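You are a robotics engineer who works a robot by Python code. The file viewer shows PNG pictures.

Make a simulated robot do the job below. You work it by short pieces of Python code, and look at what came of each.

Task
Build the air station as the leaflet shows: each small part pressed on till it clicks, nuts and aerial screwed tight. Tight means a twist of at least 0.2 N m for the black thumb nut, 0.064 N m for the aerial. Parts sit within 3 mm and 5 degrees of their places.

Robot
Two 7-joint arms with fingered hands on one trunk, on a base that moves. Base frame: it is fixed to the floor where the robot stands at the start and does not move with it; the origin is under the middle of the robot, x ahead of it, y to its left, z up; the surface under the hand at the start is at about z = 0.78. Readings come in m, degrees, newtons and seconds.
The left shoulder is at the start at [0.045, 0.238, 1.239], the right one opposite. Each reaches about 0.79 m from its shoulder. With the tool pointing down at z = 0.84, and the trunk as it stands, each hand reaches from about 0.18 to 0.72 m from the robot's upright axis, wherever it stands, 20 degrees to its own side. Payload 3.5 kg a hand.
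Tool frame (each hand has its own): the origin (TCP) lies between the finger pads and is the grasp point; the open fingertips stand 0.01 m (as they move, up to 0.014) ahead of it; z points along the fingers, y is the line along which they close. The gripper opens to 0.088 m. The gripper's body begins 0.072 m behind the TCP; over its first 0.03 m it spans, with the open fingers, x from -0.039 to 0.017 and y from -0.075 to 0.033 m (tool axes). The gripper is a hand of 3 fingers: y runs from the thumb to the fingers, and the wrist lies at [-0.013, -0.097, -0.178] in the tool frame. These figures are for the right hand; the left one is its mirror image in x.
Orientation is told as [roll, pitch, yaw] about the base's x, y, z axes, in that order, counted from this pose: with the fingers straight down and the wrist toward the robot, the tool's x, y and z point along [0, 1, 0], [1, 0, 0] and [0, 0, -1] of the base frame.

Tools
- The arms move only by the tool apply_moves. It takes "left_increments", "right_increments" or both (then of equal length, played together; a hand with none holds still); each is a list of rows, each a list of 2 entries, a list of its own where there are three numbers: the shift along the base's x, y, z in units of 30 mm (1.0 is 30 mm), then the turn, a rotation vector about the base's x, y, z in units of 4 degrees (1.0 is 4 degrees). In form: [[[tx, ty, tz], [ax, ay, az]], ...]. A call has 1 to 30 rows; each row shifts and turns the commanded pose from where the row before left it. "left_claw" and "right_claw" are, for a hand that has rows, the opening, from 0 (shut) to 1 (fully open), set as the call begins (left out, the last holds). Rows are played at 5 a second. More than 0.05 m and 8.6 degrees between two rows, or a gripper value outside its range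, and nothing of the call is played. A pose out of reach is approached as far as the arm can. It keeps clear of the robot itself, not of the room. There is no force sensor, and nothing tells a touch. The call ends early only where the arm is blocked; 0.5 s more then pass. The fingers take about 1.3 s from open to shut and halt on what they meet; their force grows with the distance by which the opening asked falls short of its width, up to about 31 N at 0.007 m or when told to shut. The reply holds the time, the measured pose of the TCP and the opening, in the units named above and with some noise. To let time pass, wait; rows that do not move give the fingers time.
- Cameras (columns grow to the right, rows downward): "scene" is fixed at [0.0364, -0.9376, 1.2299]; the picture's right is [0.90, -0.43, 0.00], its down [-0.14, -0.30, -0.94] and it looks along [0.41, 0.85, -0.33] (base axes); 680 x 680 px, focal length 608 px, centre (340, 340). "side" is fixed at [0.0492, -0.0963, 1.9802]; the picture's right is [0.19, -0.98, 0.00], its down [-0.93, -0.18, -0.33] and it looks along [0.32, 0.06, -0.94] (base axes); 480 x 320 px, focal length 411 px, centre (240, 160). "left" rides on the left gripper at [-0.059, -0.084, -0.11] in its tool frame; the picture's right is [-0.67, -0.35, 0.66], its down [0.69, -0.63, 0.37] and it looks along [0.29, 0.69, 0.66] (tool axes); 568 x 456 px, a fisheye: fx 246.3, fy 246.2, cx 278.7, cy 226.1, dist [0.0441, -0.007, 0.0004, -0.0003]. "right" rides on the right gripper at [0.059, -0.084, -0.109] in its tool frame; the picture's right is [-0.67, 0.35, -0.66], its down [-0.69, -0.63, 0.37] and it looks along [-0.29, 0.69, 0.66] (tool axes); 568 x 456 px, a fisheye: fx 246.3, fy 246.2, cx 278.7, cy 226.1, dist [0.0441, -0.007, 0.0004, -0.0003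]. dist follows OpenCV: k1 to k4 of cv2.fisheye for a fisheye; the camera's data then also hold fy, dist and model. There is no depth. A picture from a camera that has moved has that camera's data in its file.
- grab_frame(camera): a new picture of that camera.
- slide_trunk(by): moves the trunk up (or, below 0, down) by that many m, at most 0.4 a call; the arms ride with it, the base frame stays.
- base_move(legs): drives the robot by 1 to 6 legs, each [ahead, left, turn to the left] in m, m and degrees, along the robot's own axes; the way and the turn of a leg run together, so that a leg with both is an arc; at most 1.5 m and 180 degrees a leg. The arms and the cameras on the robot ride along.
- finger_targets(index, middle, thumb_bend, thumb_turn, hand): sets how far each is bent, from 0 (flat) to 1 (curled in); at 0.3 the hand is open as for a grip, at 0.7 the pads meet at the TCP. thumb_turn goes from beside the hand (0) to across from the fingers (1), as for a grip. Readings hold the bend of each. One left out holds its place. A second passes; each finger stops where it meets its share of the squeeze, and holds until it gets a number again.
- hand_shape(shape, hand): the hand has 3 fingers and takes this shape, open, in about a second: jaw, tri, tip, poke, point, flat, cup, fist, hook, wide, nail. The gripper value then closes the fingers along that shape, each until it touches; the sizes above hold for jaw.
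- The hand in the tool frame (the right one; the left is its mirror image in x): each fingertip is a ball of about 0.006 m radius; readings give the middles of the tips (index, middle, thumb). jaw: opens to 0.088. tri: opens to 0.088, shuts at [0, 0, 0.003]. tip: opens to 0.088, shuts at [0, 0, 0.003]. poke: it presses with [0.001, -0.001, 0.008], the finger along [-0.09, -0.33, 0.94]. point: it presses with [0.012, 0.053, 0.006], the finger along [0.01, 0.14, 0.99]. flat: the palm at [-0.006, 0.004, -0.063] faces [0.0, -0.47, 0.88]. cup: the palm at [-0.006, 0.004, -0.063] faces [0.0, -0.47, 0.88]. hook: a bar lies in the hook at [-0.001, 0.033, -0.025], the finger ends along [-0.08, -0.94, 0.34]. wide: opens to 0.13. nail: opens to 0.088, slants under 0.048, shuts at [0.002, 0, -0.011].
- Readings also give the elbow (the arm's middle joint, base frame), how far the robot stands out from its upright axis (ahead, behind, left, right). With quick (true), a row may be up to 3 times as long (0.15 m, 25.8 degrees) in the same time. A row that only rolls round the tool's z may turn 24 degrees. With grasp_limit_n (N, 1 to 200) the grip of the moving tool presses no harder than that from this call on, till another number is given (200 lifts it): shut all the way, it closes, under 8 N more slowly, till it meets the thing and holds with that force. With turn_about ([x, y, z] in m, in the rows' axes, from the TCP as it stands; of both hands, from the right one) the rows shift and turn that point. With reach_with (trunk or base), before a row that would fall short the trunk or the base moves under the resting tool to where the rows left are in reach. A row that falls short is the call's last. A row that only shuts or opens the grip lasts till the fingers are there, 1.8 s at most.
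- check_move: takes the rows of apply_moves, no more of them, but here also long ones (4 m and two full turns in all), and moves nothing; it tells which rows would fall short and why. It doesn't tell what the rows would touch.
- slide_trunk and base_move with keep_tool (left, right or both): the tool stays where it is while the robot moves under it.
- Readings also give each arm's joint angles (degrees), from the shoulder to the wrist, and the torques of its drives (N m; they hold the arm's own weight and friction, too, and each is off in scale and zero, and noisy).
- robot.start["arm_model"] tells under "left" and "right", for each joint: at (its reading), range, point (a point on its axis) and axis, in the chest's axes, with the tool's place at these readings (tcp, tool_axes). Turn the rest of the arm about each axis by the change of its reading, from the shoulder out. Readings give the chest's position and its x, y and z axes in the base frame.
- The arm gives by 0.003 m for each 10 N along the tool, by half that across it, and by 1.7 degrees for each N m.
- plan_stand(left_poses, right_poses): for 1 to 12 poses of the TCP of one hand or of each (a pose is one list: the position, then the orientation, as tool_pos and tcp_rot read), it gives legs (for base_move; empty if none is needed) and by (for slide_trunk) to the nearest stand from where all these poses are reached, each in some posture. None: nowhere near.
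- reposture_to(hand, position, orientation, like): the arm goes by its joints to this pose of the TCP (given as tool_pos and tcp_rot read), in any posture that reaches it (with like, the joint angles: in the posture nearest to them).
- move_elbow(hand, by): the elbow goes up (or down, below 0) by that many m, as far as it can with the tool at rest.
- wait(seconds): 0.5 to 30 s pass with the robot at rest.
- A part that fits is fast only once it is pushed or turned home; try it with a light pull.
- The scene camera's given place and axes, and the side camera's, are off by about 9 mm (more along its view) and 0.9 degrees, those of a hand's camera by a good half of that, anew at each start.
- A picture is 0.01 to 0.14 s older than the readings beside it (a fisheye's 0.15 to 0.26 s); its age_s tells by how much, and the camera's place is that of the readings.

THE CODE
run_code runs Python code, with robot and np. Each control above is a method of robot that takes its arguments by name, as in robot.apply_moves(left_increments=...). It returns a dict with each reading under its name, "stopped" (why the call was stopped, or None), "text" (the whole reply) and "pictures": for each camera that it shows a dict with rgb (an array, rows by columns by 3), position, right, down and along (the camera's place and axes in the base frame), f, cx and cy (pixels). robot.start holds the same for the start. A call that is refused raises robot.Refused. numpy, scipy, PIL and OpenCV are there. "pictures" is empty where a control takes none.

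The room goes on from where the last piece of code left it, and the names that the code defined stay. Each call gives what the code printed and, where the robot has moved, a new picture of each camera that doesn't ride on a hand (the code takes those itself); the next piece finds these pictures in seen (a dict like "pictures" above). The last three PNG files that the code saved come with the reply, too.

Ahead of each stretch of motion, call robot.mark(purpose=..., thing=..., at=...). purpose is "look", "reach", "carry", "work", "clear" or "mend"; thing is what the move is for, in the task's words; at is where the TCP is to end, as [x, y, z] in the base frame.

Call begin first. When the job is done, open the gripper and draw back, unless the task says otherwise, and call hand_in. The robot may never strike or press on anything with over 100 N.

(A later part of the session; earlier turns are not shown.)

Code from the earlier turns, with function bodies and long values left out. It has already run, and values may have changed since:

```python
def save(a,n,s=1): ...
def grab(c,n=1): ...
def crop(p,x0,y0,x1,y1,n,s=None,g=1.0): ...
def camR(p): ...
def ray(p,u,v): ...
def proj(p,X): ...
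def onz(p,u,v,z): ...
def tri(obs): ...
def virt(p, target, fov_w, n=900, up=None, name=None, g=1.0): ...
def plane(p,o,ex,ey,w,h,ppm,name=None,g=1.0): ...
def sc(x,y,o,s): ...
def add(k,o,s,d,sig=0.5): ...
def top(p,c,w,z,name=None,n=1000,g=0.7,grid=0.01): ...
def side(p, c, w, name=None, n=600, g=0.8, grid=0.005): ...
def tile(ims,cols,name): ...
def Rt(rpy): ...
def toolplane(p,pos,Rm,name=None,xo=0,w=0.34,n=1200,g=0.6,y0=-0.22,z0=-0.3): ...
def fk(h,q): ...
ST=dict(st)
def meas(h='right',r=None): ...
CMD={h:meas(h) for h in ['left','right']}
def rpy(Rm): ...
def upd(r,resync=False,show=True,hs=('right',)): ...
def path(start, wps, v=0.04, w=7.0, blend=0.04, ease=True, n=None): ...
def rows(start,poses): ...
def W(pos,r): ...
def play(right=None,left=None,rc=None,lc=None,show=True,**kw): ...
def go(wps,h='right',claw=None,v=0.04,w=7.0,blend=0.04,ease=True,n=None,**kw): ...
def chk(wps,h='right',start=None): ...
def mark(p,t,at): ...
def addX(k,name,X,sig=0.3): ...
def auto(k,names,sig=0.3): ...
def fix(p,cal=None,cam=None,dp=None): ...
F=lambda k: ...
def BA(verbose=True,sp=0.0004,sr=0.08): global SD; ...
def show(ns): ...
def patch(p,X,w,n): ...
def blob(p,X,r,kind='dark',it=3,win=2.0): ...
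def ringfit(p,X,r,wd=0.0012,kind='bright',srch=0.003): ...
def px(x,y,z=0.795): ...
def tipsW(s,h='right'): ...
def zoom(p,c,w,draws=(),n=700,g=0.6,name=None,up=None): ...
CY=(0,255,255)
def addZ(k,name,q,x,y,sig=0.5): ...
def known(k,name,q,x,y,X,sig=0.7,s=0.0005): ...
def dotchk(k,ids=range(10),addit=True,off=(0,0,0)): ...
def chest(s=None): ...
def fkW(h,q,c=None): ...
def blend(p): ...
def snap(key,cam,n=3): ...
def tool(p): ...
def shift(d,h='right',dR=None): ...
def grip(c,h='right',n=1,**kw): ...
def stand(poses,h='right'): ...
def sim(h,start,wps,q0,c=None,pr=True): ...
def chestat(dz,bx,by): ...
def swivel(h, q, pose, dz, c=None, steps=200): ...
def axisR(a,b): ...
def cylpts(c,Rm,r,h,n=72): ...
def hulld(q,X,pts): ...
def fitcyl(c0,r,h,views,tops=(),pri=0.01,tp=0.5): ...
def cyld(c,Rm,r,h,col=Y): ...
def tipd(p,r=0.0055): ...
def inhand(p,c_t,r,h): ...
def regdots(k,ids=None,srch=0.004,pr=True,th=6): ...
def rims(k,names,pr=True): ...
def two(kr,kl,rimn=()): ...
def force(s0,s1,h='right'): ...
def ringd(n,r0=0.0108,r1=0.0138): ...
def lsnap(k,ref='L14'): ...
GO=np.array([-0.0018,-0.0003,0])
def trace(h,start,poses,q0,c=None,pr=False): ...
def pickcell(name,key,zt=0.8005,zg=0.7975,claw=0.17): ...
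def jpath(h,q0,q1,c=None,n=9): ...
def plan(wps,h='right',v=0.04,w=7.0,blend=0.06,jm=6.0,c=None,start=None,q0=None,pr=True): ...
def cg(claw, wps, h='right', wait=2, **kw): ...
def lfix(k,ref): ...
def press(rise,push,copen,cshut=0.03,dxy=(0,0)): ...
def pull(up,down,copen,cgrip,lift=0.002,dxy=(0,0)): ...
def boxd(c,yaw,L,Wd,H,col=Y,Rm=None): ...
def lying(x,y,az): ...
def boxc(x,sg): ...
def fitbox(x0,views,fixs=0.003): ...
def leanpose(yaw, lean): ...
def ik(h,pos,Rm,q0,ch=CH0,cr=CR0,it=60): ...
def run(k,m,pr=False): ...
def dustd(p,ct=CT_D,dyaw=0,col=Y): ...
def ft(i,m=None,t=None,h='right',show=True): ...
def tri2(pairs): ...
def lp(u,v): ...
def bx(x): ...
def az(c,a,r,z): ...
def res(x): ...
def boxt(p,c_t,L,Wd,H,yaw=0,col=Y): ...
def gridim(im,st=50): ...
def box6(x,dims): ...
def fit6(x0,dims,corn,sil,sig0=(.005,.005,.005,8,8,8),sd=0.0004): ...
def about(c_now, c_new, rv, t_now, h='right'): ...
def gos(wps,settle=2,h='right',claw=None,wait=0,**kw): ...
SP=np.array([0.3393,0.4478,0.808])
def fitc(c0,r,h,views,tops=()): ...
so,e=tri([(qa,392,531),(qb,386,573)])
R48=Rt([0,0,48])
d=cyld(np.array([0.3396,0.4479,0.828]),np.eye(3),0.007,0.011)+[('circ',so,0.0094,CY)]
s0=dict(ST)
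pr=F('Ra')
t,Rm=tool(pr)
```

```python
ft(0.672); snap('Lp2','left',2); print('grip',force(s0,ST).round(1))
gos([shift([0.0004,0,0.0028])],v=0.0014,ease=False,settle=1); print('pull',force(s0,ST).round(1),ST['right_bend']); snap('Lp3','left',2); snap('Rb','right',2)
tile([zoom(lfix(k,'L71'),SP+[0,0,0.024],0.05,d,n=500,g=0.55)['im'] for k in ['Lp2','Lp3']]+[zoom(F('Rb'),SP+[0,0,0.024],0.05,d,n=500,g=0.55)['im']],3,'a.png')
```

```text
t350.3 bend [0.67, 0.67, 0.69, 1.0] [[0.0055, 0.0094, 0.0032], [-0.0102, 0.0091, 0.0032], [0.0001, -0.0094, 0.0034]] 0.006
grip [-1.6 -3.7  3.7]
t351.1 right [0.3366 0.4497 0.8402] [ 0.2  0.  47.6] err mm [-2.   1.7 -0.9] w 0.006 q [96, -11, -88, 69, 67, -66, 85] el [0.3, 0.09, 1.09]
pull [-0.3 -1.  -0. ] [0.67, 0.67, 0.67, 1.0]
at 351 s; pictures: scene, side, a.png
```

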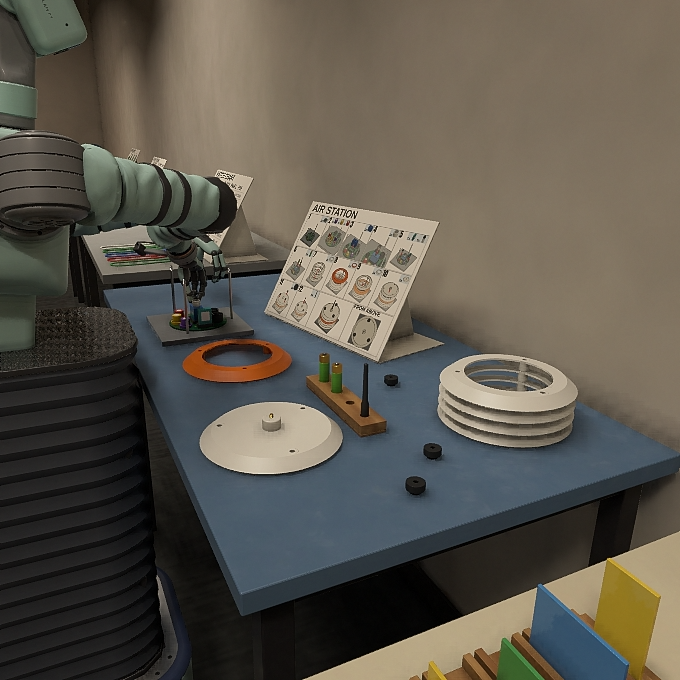

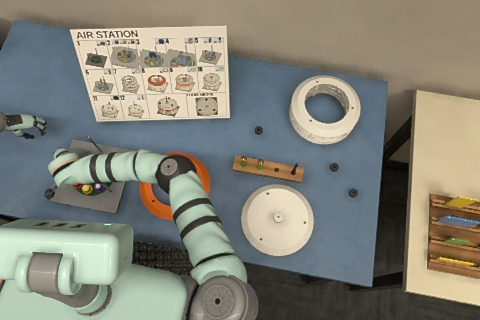

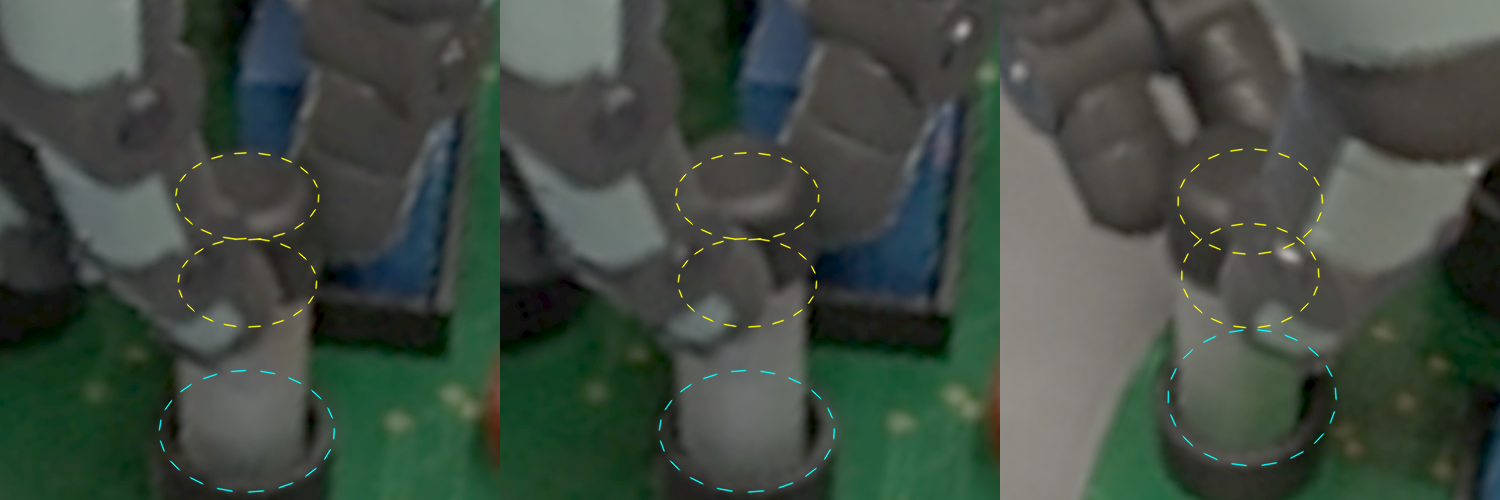

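```python
gos([shift([0,0,0.005])],v=0.003,ease=False,settle=1); snap('Lb','left',2)
gos([shift([0.0005,-0.0003,-0.0065])],v=0.003,ease=False,settle=0)
gos([shift([-0.0003,0.0005,0.014])],claw=0.2,wait=1,v=0.008,ease=False,settle=2); s0=dict(ST); snap('Lp0','left',2)
snap('R95','right'); pr=F('R95'); t,Rm=tool(pr); print(t,t+Rm@np.array([-0.002,0.001,0]))
tile([zoom(lfix(k,'L71'),SP+[0,0,0.024],0.05,d,n=500,g=0.55)['im'] for k in ['Lb','Lp0']]+[zoom(pr,SP+[0,0,0.024],0.05,d,n=500,g=0.55)['im']],3,'a.png')
```

```text
t352.1 right [0.3379 0.4498 0.8451] [ 0.2 -0.1 47.8] err mm [-0.7  1.8 -1. ] w 0.006 q [97, -10, -87, 70, 68, -66, 85] el [0.3, 0.09, 1.1]
t352.9 right [0.3379 0.4487 0.8394] [ 0.3  0.  47.6] err mm [-1.2  1.  -0.2] w 0.006 q [96, -11, -88, 69, 67, -65, 85] el [0.3, 0.09, 1.09]
t355.0 right [0.3367 0.4494 0.853 ] [ 0.3  0.  47.6] err mm [-2.1  1.2 -0.6] w 0.0171 q [98, -10, -86, 70, 69, -67, 85] el [0.3, 0.09, 1.11]
[0.3368 0.4499 0.8527] [0.339  0.4493 0.8527]
at 355 s; pictures: scene, side, a.png
```

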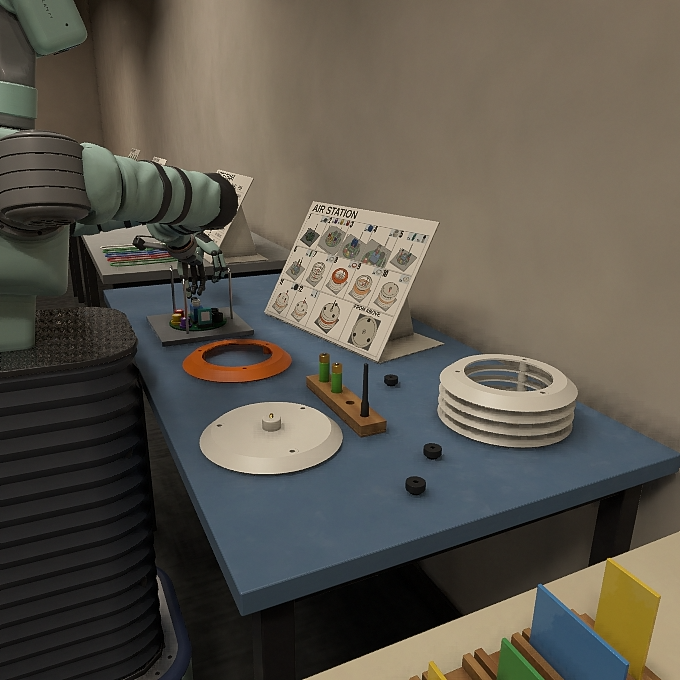

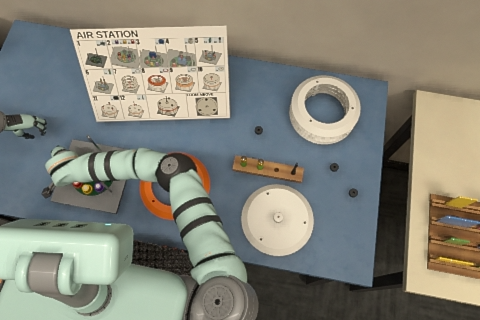

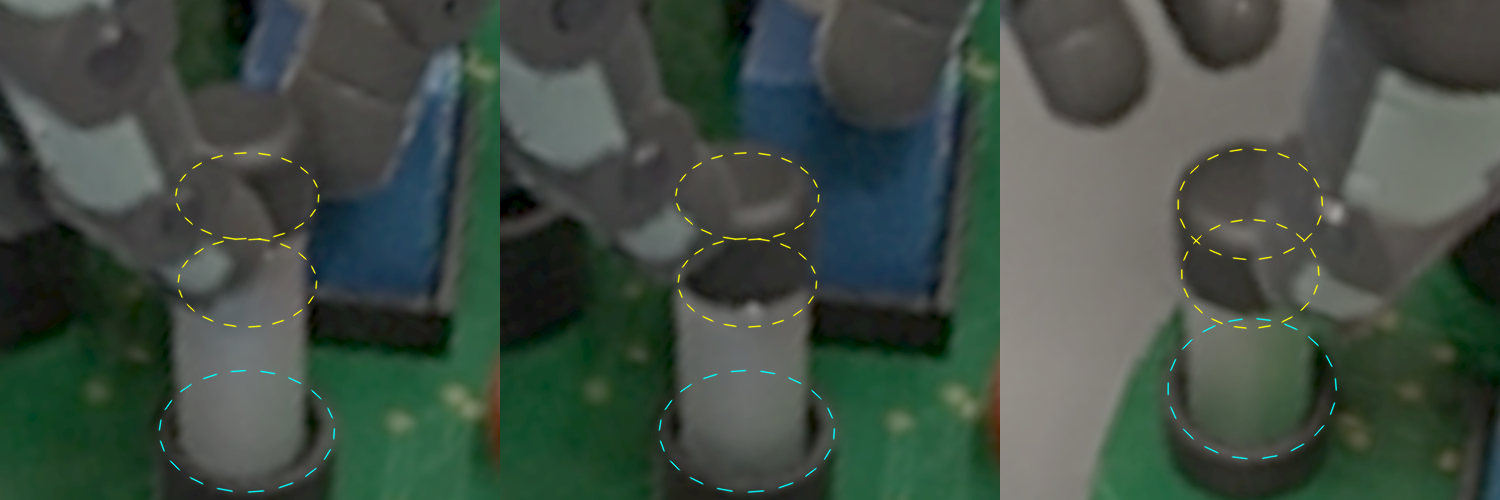

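```python
gos([shift([0.0006,-0.0008,-0.002]),shift([0.0006,-0.0008,-0.0175])],claw=0.02,wait=2,v=0.003,blend=0.0005,ease=False,settle=1); print('press',force(s0,ST).round(1),ST['right_bend']); snap('La','left',2)
go([shift([0,0,0.015])],v=0.008,ease=False,show=False)
gos([shift([0.0003,0.0002,-0.0125])],claw=0.19,wait=2,v=0.008,ease=False,settle=1); s0=dict(ST); snap('Lq1','left',3); snap('Rq1','right',2)
pr=F('Rq1'); t,Rm=tool(pr); print(t,t+Rm@np.array([GO[0],GO[1],0]))
tile([zoom(lfix(k,'L71'),SP+[0,0,0.024],0.05,d,n=500,g=0.55)['im'] for k in ['La','Lq1']]+[zoom(pr,SP+[0,0,0.024],0.05,d,n=500,g=0.55)['im']],3,'a.png')
```

```text
t357.7 right [0.337  0.4498 0.8479] [ 0.2 -0.3 47.7] err mm [-2.4  2.4 11.8] w 0.0051 q [96, -10, -87, 69, 68, -66, 84] el [0.3, 0.09, 1.1]
press [-0.3 -0.  26.2] [0.7, 0.71, 0.74, 1.0]
t360.3 right [0.339  0.4476 0.8378] [ 0.2  0.1 47.7] err mm [-0.7  0.  -0.8] w 0.0162 q [96, -11, -88, 69, 67, -65, 84] el [0.29, 0.09, 1.09]
[0.339  0.4483 0.8374] [0.3401 0.4469 0.8374]
at 360 s; pictures: scene, side, a.png
```

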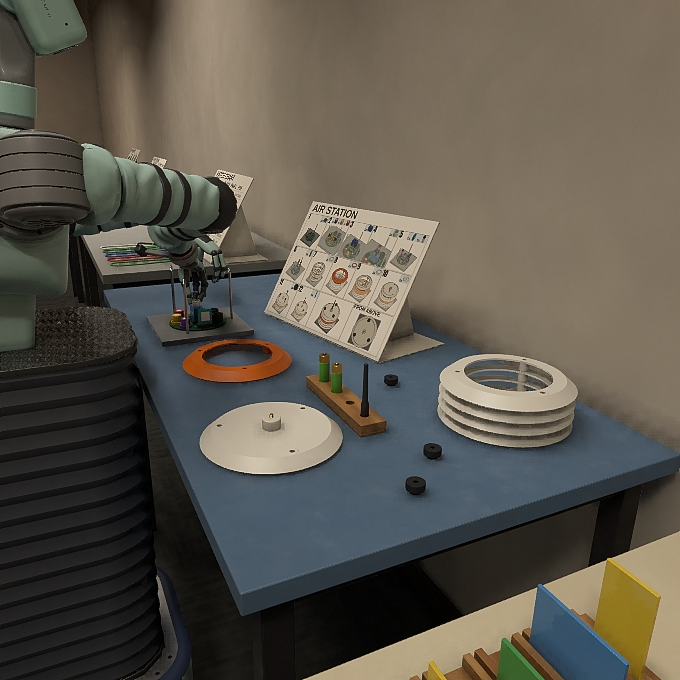

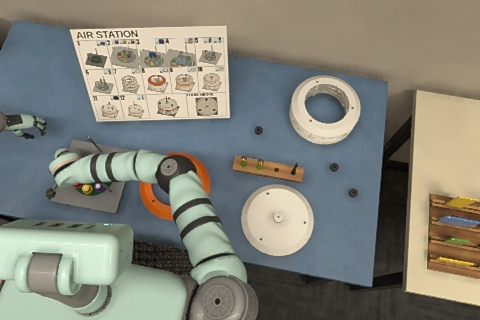

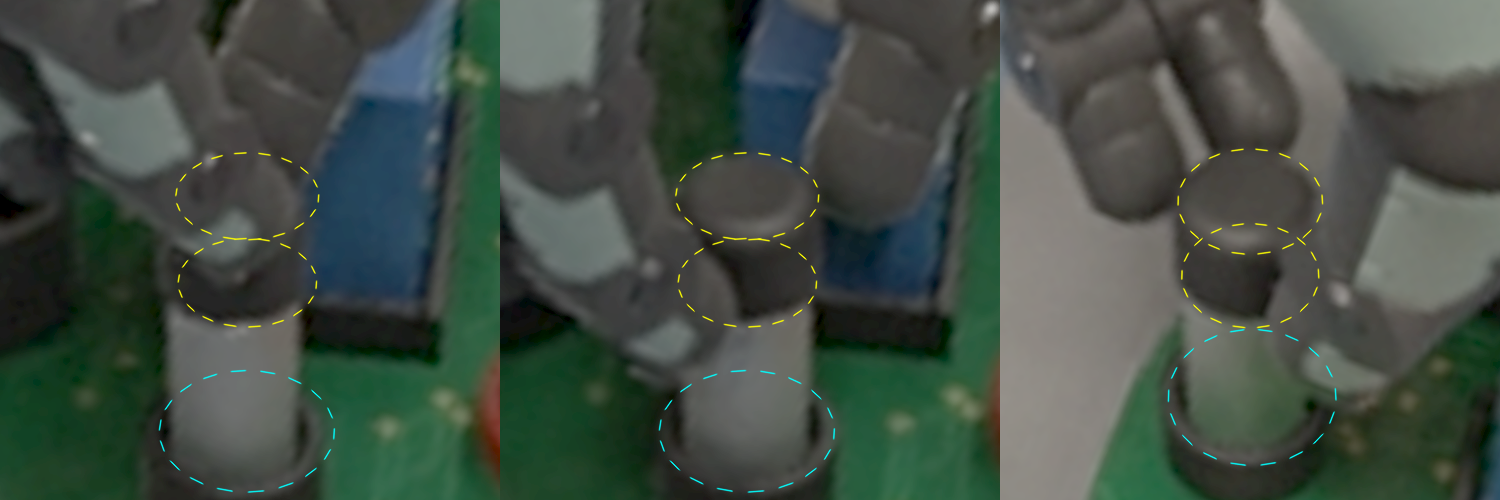

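```python
grip(0.0,grasp_limit_n=1.5); snap('Lq2','left',3); snap('Rq2','right',2); print('grip',force(s0,ST).round(1),ST['right_bend'],ST['right_fingertips'])
tile([zoom(lfix(k,'L71'),SP+[0,0,0.024],0.05,d,n=500,g=0.55)['im'] for k in ['Lq1','Lq2']]+[zoom(F('Rq2'),SP+[0,0,0.024],0.05,d,n=500,g=0.55)['im']],3,'a.png')
```

```text
t361.2 right [0.3389 0.4475 0.8379] [ 0.2  0.1 47.7] err mm [-0.8 -0.1 -0.7] w 0.0073 q [96, -11, -88, 69, 67, -65, 84] el [0.29, 0.09, 1.09]
grip [ 0.7  0.4 -0.5] [0.66, 0.68, 0.65, 1.0] [[0.005, 0.0106, 0.0034], [-0.0089, 0.0077, 0.0032], [0.0, -0.0129, 0.0029]]
at 361 s; pictures: scene, side, a.png
```

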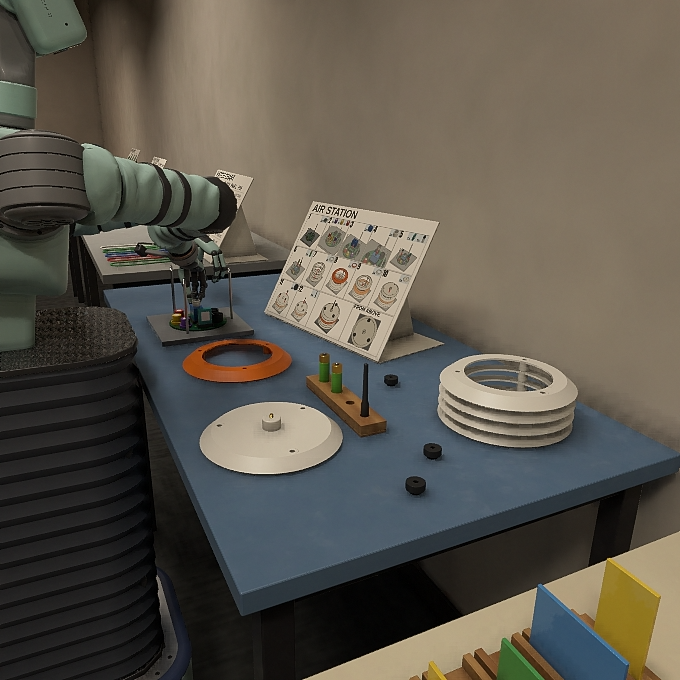

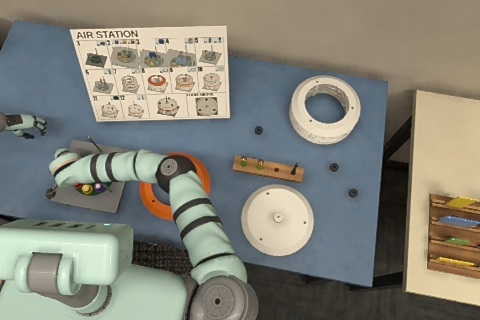

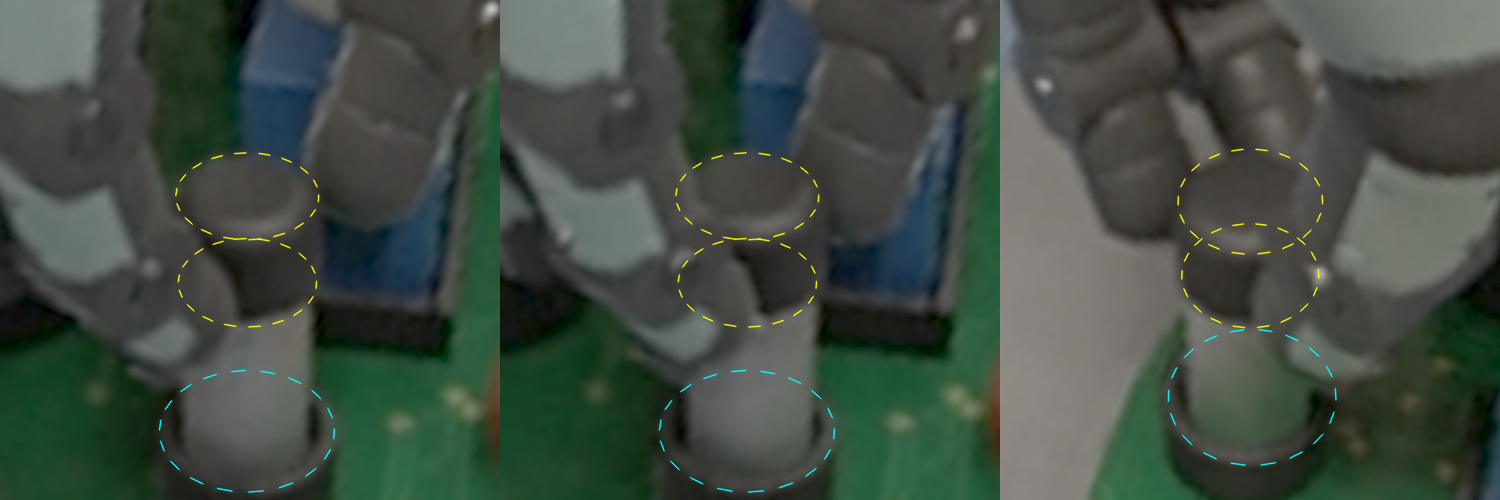

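```python
gos([shift([0,0,0.0025])],wait=1,v=0.0012,ease=False,settle=2); print('pull',force(s0,ST).round(1),ST['right_bend'],ST['right_fingertips']); snap('Lq3','left',3); snap('Rq3','right',2)
tile([zoom(lfix(k,'L71'),SP+[0,0,0.024],0.05,d,n=500,g=0.55)['im'] for k in ['Lq2','Lq3']]+[zoom(F('Rq3'),SP+[0,0,0.024],0.05,d,n=500,g=0.55)['im']],3,'a.png')
```

```text
t362.6 right [0.3378 0.4475 0.8411] [ 0.2  0.1 47.8] err mm [-1.9 -0.1 -0. ] w 0.0085 q [97, -10, -88, 70, 68, -65, 85] el [0.3, 0.09, 1.1]
pull [-0.8 -2.7  1.1] [0.66, 0.67, 0.66, 1.0] [[0.0062, 0.0095, 0.003], [-0.0093, 0.0091, 0.0028], [-0.0001, -0.0112, 0.0027]]
at 363 s; pictures: scene, side, a.png
```

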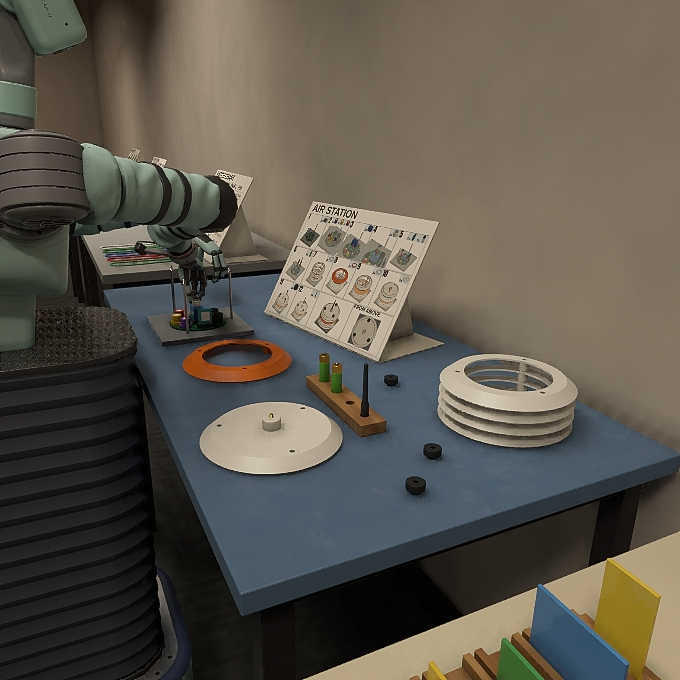

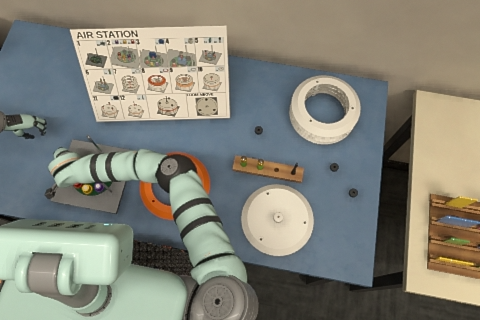

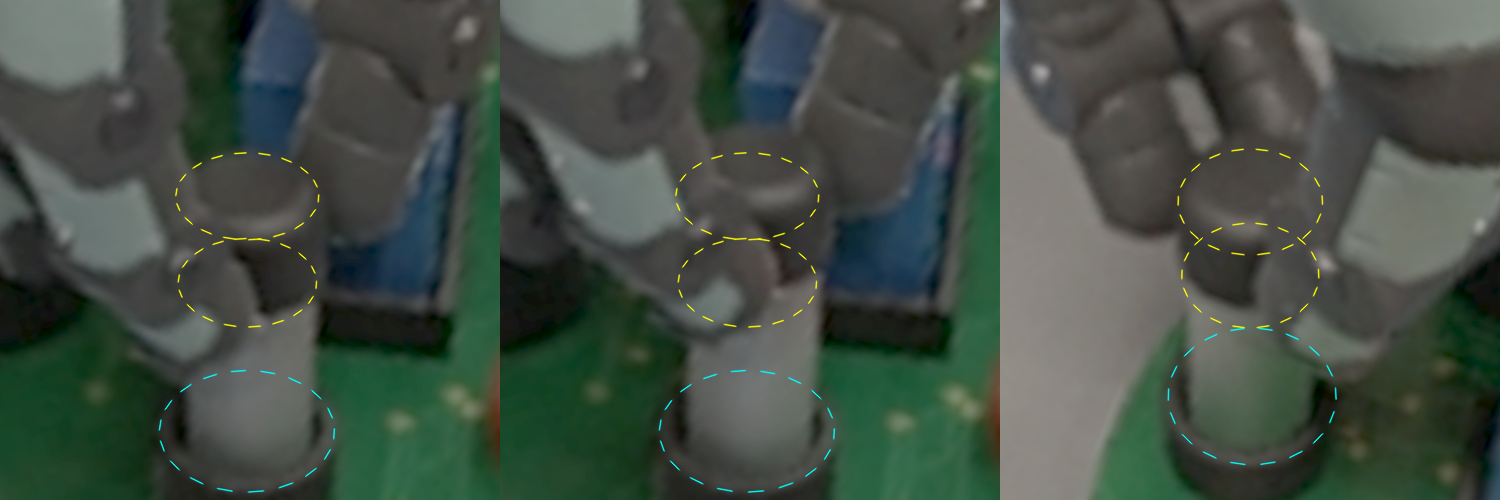

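```python
s=[CMD['right']]*2+path(CMD['right'],[shift([0,0,0.026])],0.008,7,0.04,True)
play(right=s,rc=0.0,grasp_limit_n=3)
gos([shift([0.0004,0,-0.0182])],v=0.007,settle=2)
snap('R96','right'); pl=lsnap('L80','L71'); pr=F('R96'); t,Rm=tool(pr); print(t,ST['right_bend'])
d2=cyld(np.array([0.3396,0.4479,0.8100]),np.eye(3),0.0066,0.029)+[('circ',so,0.0094,CY)]
qa=zoom(pr,SP+[0,0,0.012],0.06,d2,n=780,g=0.6); qb=zoom(pl,SP+[0,0,0.014],0.06,d2,n=780,g=0.6)
tile([qa['im'],qb['im']],2,'a.png')
```

```text
t364.6 right [0.3382 0.4494 0.8656] [ 0.3  0.1 47.7] err mm [-1.5  1.8 -1.5] w 0.0072 q [99, -9, -85, 71, 71, -68, 85] el [0.3, 0.09, 1.11]
t366.2 right [0.3389 0.4492 0.8474] [ 0.2  0.1 47.8] err mm [-1.2  1.6 -1.5] w 0.0065 q [97, -10, -87, 70, 68, -66, 84] el [0.3, 0.09, 1.1]
[0.3391 0.4495 0.8486] [0.66, 0.68, 0.67, 1.0]
at 366 s; pictures: scene, side, a.png
```

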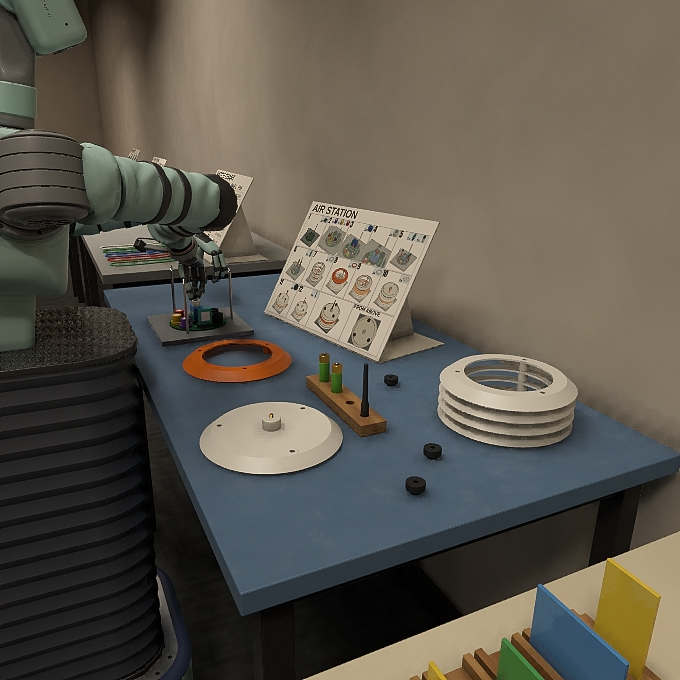

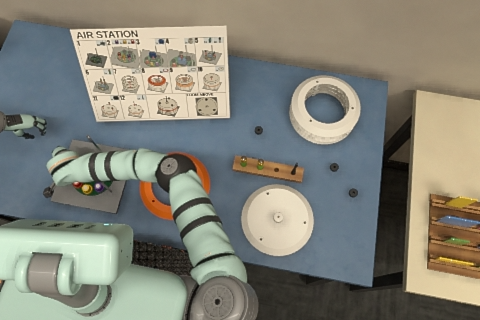

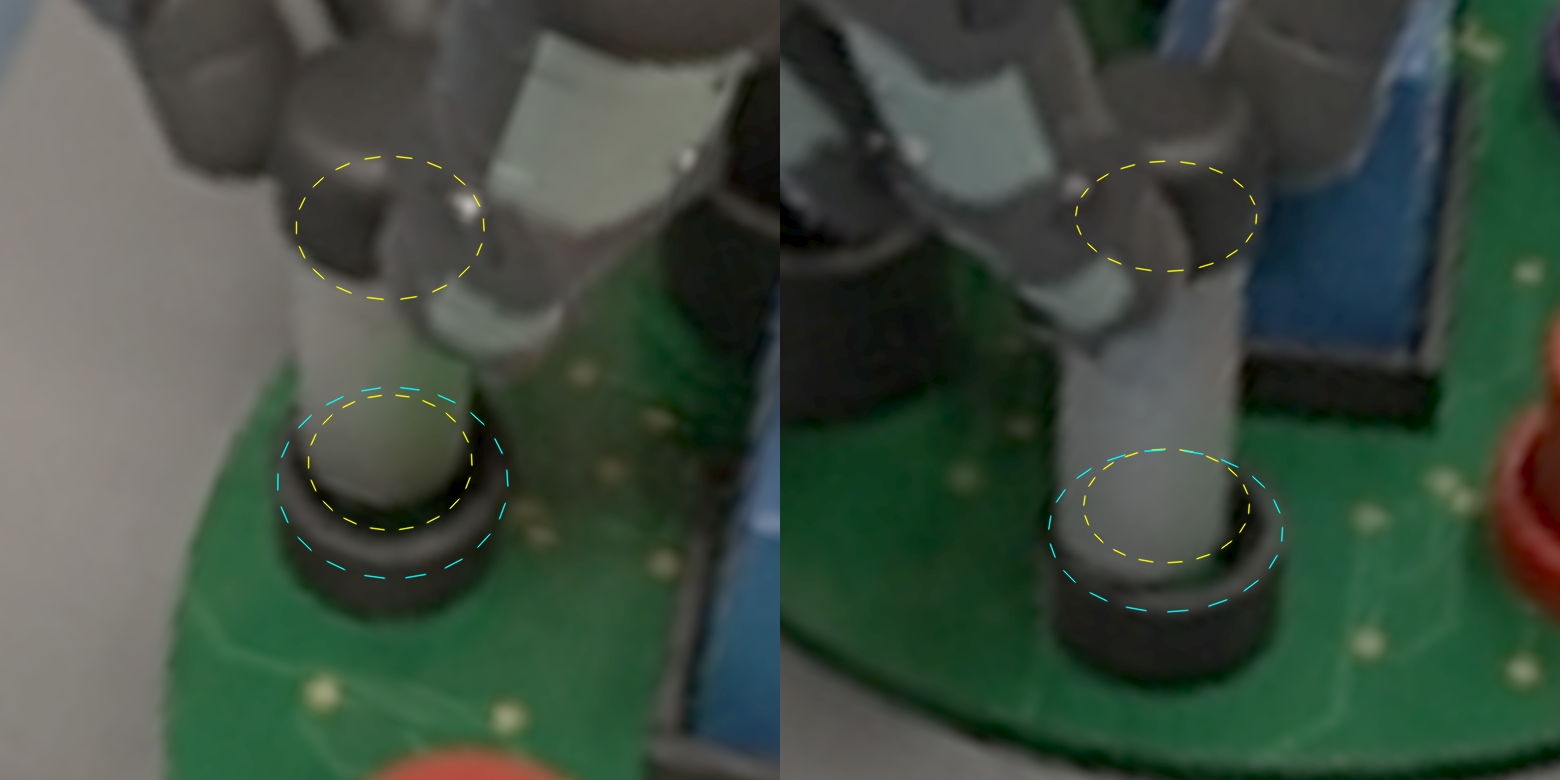

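```python
gos([about((0.3416,0.4489,0.8096),(0.3396,0.4479,0.8094),(0,3.0,0),t)],v=0.002,w=2,settle=2)
snap('R97','right'); pl=lsnap('L81','L71'); pr=F('R97'); t,Rm=tool(pr); print(t,ST['right_bend'])
d2=cyld(np.array([0.3396,0.4479,0.8094]),np.eye(3),0.0066,0.029)+[('circ',so,0.0094,CY)]
qa=zoom(pr,SP+[0,0,0.012],0.06,d2,n=780,g=0.6); qb=zoom(pl,SP+[0,0,0.014],0.06,d2,n=780,g=0.6)
tile([qa['im'],qb['im']],2,'a.png')
```

```text
t367.5 right [0.3388 0.448  0.8478] [ 2.2  1.9 47.7] err mm [-1.4  1.4 -1. ] w 0.008 q [96, -10, -86, 69, 71, -65, 82] el [0.3, 0.08, 1.09]
[0.3386 0.4476 0.8473] [0.65, 0.67, 0.65, 1.0]
at 368 s; pictures: scene, side, a.png
```

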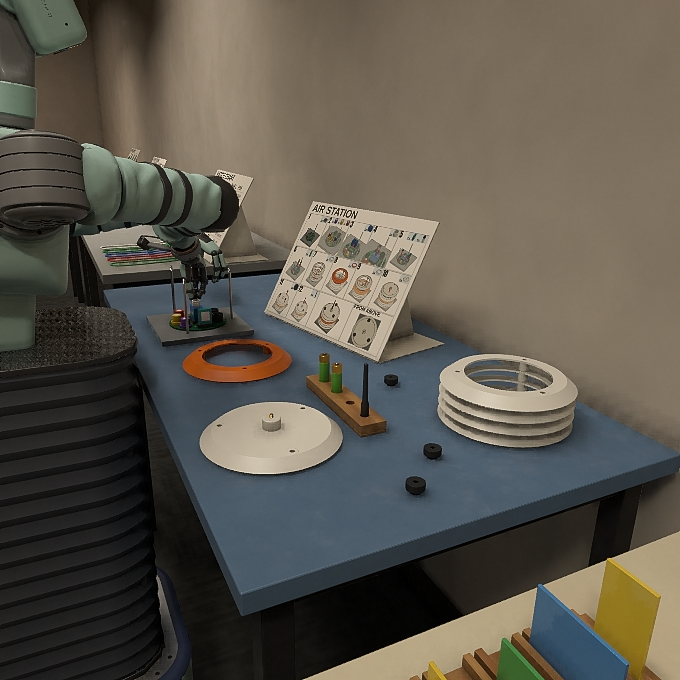

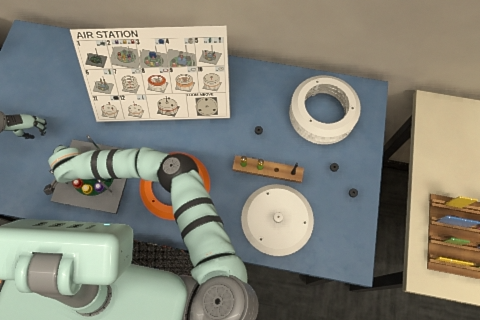

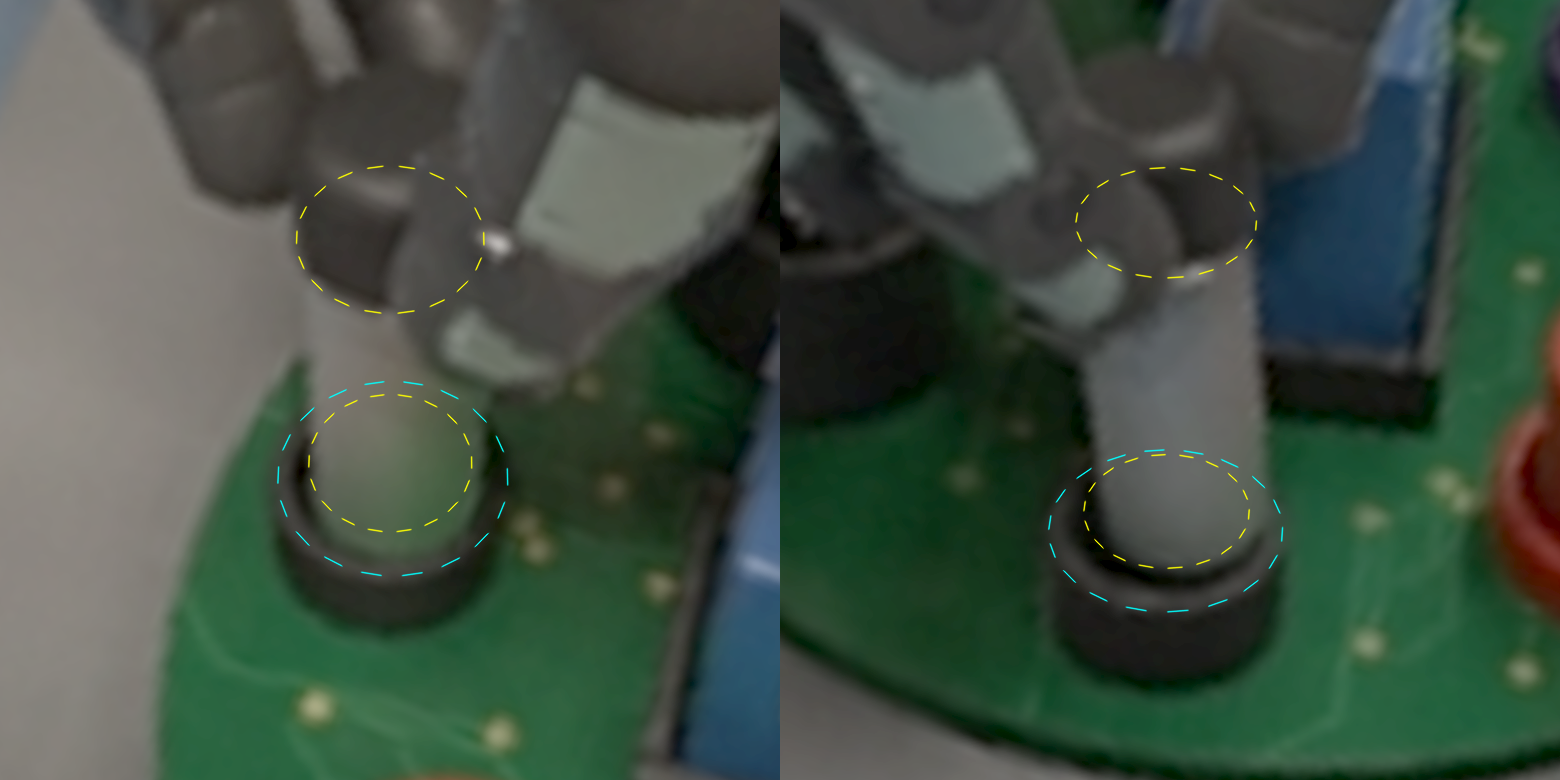

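```python
s0=dict(ST); w1=about((0.3381,0.4472,0.8092),(0.3395,0.4478,0.8092),(0.5,-2.0,0),t)
gos([w1],v=0.002,w=2,settle=1)
gos([shift([0,0,-0.004])],v=0.002,ease=False,settle=1); print(force(s0,ST).round(1))
snap('R98','right'); pl=lsnap('L82','L71'); pr=F('R98'); t,Rm=tool(pr); print(t,ST['right_bend'])
d2=cyld(np.array([0.3396,0.4479,0.8052]),np.eye(3),0.0066,0.029)+[('circ',so,0.0094,CY)]
qa=zoom(pr,SP+[0,0,0.012],0.06,d2,n=780,g=0.6); qb=zoom(pl,SP+[0,0,0.014],0.06,d2,n=780,g=0.6)
tile([qa['im'],qb['im']],2,'a.png')
```

```text
t368.2 right [0.3388 0.4494 0.8477] [ 1.4  0.3 47.8] err mm [-1.5  2.5 -1.1] w 0.008 q [96, -10, -86, 70, 68, -66, 84] el [0.3, 0.09, 1.1]
t369.2 right [0.3392 0.4477 0.8432] [ 1.4  0.3 47.8] err mm [-1.1  0.8 -1.6] w 0.008 q [96, -10, -87, 70, 68, -65, 84] el [0.3, 0.08, 1.09]
[-1.1 -2.1  3.4]
[0.3391 0.4478 0.8432] [0.65, 0.67, 0.65, 1.0]
at 369 s; pictures: scene, side, a.png
```

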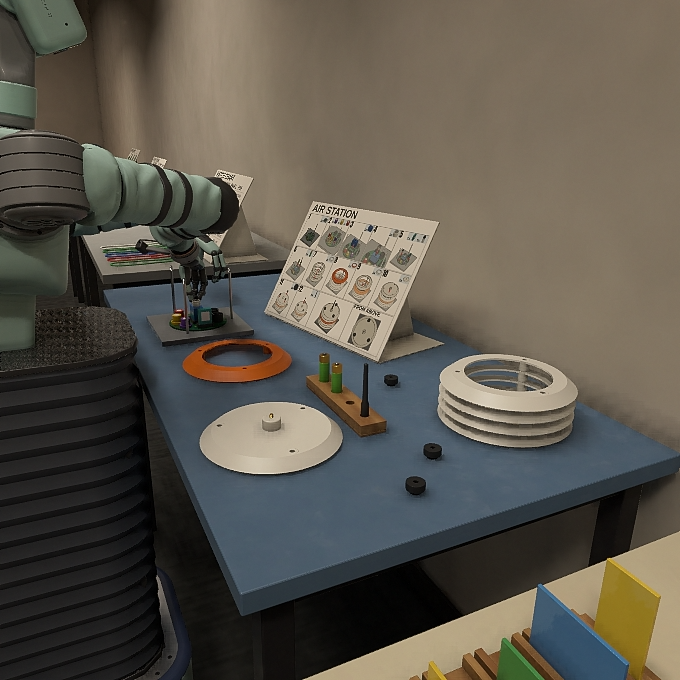

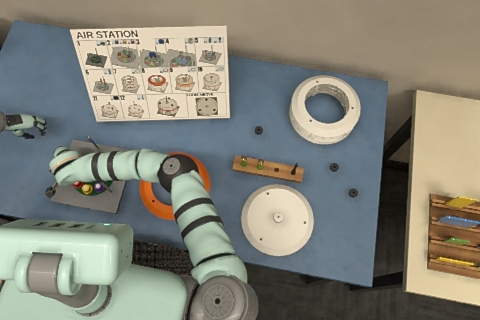

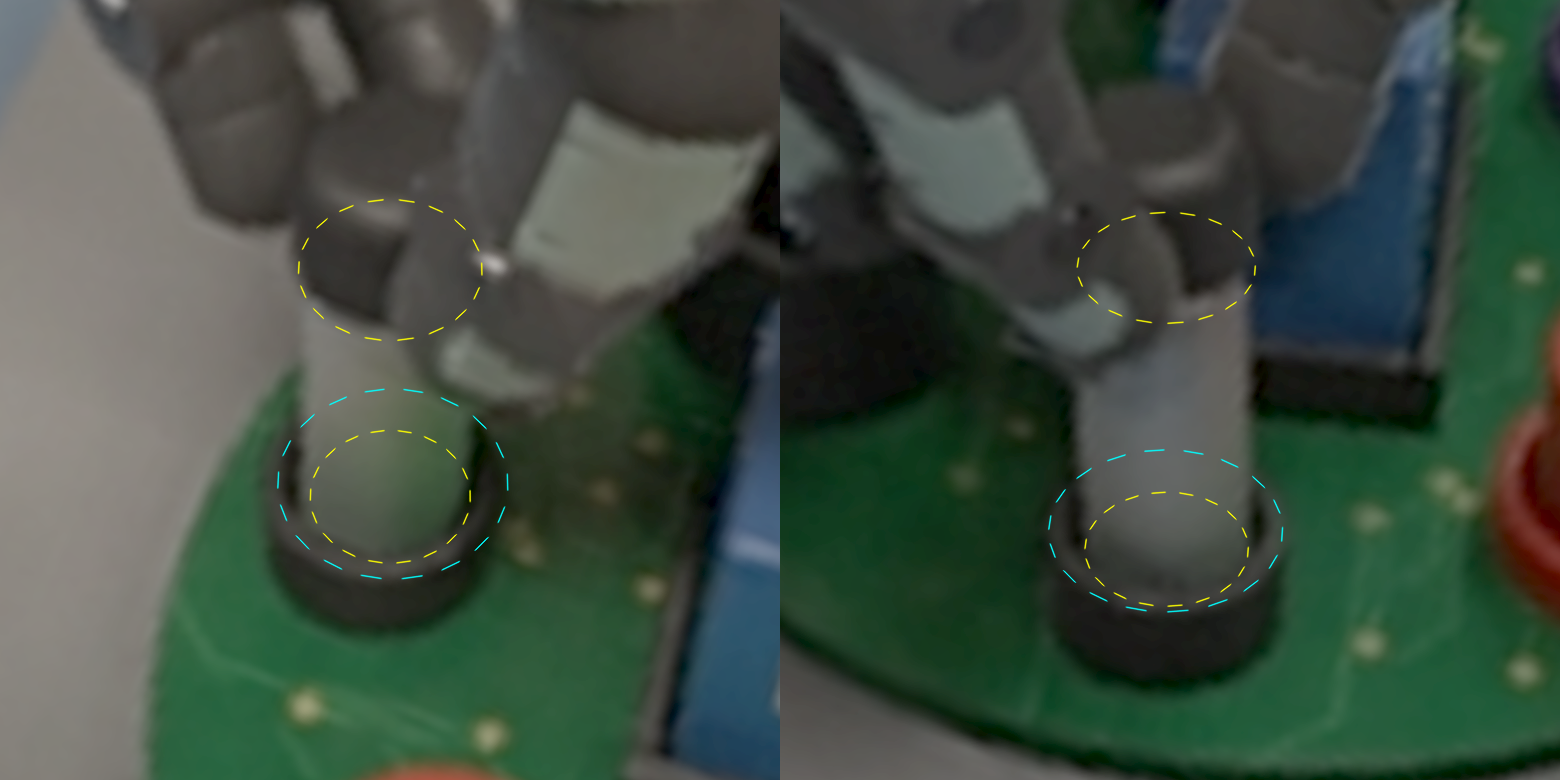

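```python
gos([shift([0,0,-0.0048])],v=0.003,ease=False,settle=0)
s=[CMD['right']]+path(CMD['right'],[W(CMD['right'][0]+[-0.0008,0.0006,0.0138],R48)],0.008,2,0.04,False); play(right=s+[s[-1]],rc=0.2,grasp_limit_n=200)
s0=dict(ST); snap('Lp0','left',2); snap('R99','right',2); pr=F('R99'); t,Rm=tool(pr); ax_=t+Rm@np.array([-0.002,0.001,0]); print(ax_)
e=np.clip(np.array([0.3397,0.4483])-ax_[:2],-0.001,0.001)
gos([shift([*e,-0.002]),shift([*e,-0.015])],claw=0.02,wait=2,v=0.003,blend=0.0005,ease=False,settle=2); print('press',force(s0,ST).round(1),ST['right_bend']); snap('La','left',2)
tile([zoom(lfix(k,'L71'),SP+[0,0,0.024],0.05,d,n=500,g=0.55)['im'] for k in ['Lp0','La']],2,'a.png')
```

```text
t369.8 right [0.3392 0.448  0.8387] [ 1.3  0.4 47.8] err mm [-1.1  1.1 -1.3] w 0.0081 q [95, -10, -87, 69, 67, -64, 84] el [0.3, 0.08, 1.09]
t371.6 right [0.3373 0.4478 0.8523] [ 0.   0.1 47.9] err mm [-2.2  0.3 -1.5] w 0.0175 q [97, -10, -86, 70, 68, -67, 84] el [0.3, 0.09, 1.1]
[0.3402 0.4479 0.8524]
t374.7 right [0.3365 0.4483 0.8453] [ 0.2 -0.2 47.8] err mm [-2.4  0.4  6.5] w 0.0006 q [97, -10, -88, 70, 68, -65, 85] el [0.3, 0.09, 1.1]
press [-0.   0.5 17. ] [0.68, 0.67, 0.71, 1.0]
at 375 s; pictures: scene, side, a.png
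```

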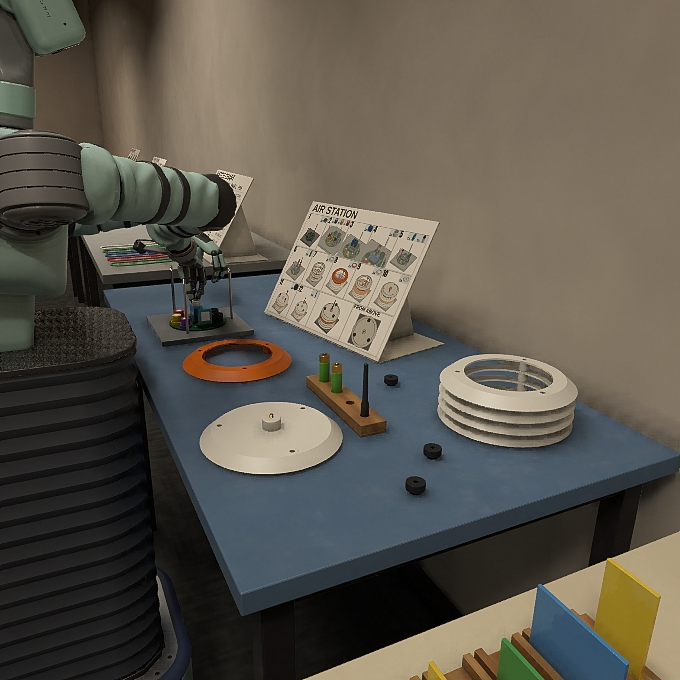

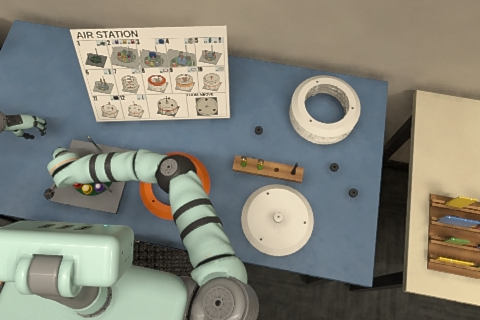

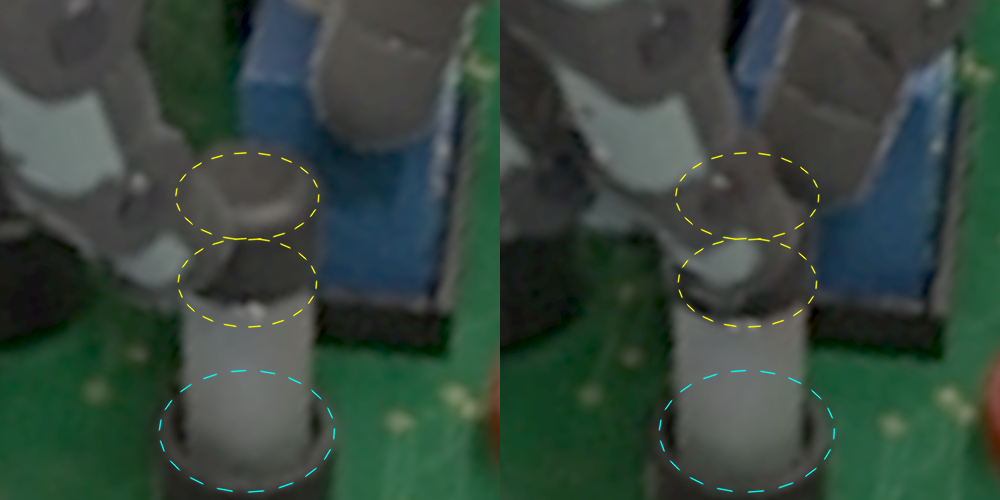

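```python
go([shift([0,0,0.0135])],v=0.008,ease=False,show=False)
gos([shift([0.0006,0.0003,-0.0135])],claw=0.19,wait=2,v=0.008,ease=False,settle=0); s0=dict(ST); snap('Lq1','left',3)
grip(0.0,n=3,grasp_limit_n=1.0,show=False); snap('Lq2','left',3); print('grip',force(s0,ST).round(1),ST['right_bend'],ST['right_fingertips'])
tile([zoom(lfix(k,'L71'),SP+[0,0,0.024],0.05,d,n=500,g=0.55)['im'] for k in ['Lq1','Lq2']],2,'a.png')
```

```text
t377.8 right [0.3399 0.449  0.8362] [ 0.   0.1 47.8] err mm [ 0.4  0.8 -2.6] w 0.016 q [96, -11, -88, 68, 67, -65, 84] el [0.3, 0.09, 1.09]
grip [ 0.1 -2.1  4.2] [0.65, 0.66, 0.66, 1.0] [[0.0054, 0.0096, 0.0044], [-0.0083, 0.01, 0.0027], [-0.0009, -0.0135, 0.0028]]
at 379 s; pictures: scene, side, a.png
```

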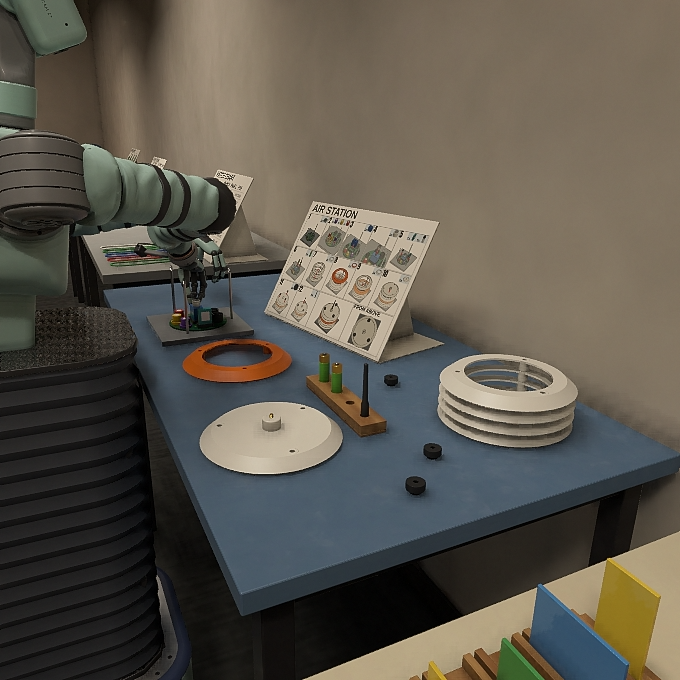

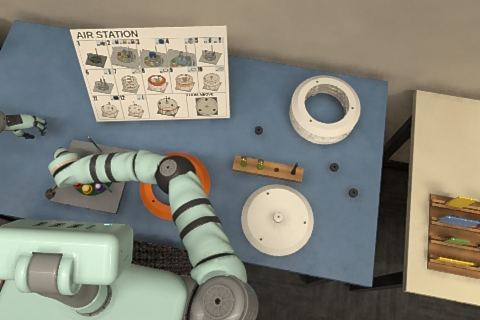

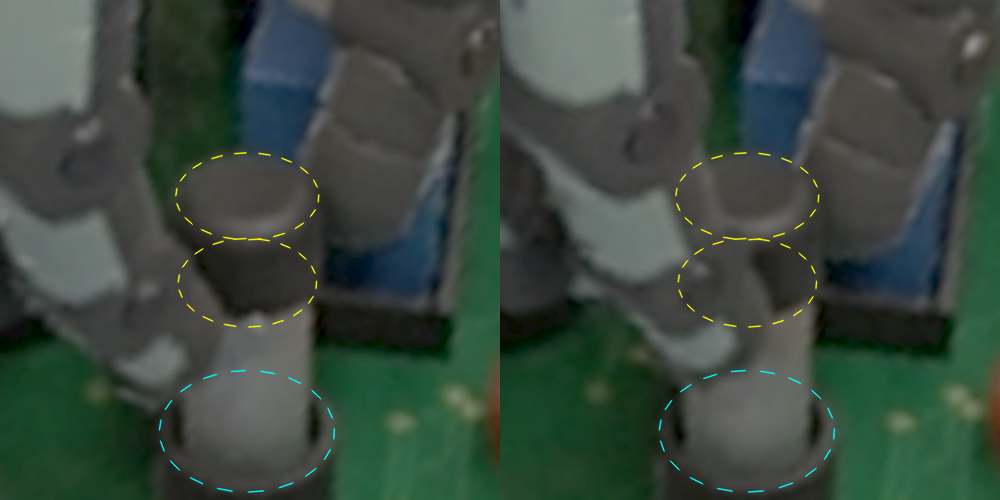

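```python
gos([shift([0,0,0.002])],v=0.001,ease=False,settle=2); print('pull',force(s0,ST).round(1),ST['right_bend'],ST['right_fingertips']); snap('Lq3','left',3); snap('Rq3','right',2)
tile([zoom(lfix(k,'L71'),SP+[0,0,0.024],0.05,d,n=500,g=0.55)['im'] for k in ['Lq2','Lq3']]+[zoom(F('Rq3'),SP+[0,0,0.024],0.05,d,n=500,g=0.55)['im']],3,'a.png')
```

```text
t379.9 right [0.3389 0.4493 0.8387] [ 0.   0.1 47.8] err mm [-0.6  1.1 -2.1] w 0.0063 q [96, -11, -88, 68, 68, -65, 84] el [0.3, 0.09, 1.09]
pull [-0.5 -2.9  1.5] [0.67, 0.66, 0.66, 1.0] [[0.0052, 0.0077, 0.0042], [-0.0088, 0.0105, 0.0044], [-0.0009, -0.0135, 0.0028]]
at 380 s; pictures: scene, side, a.png
```

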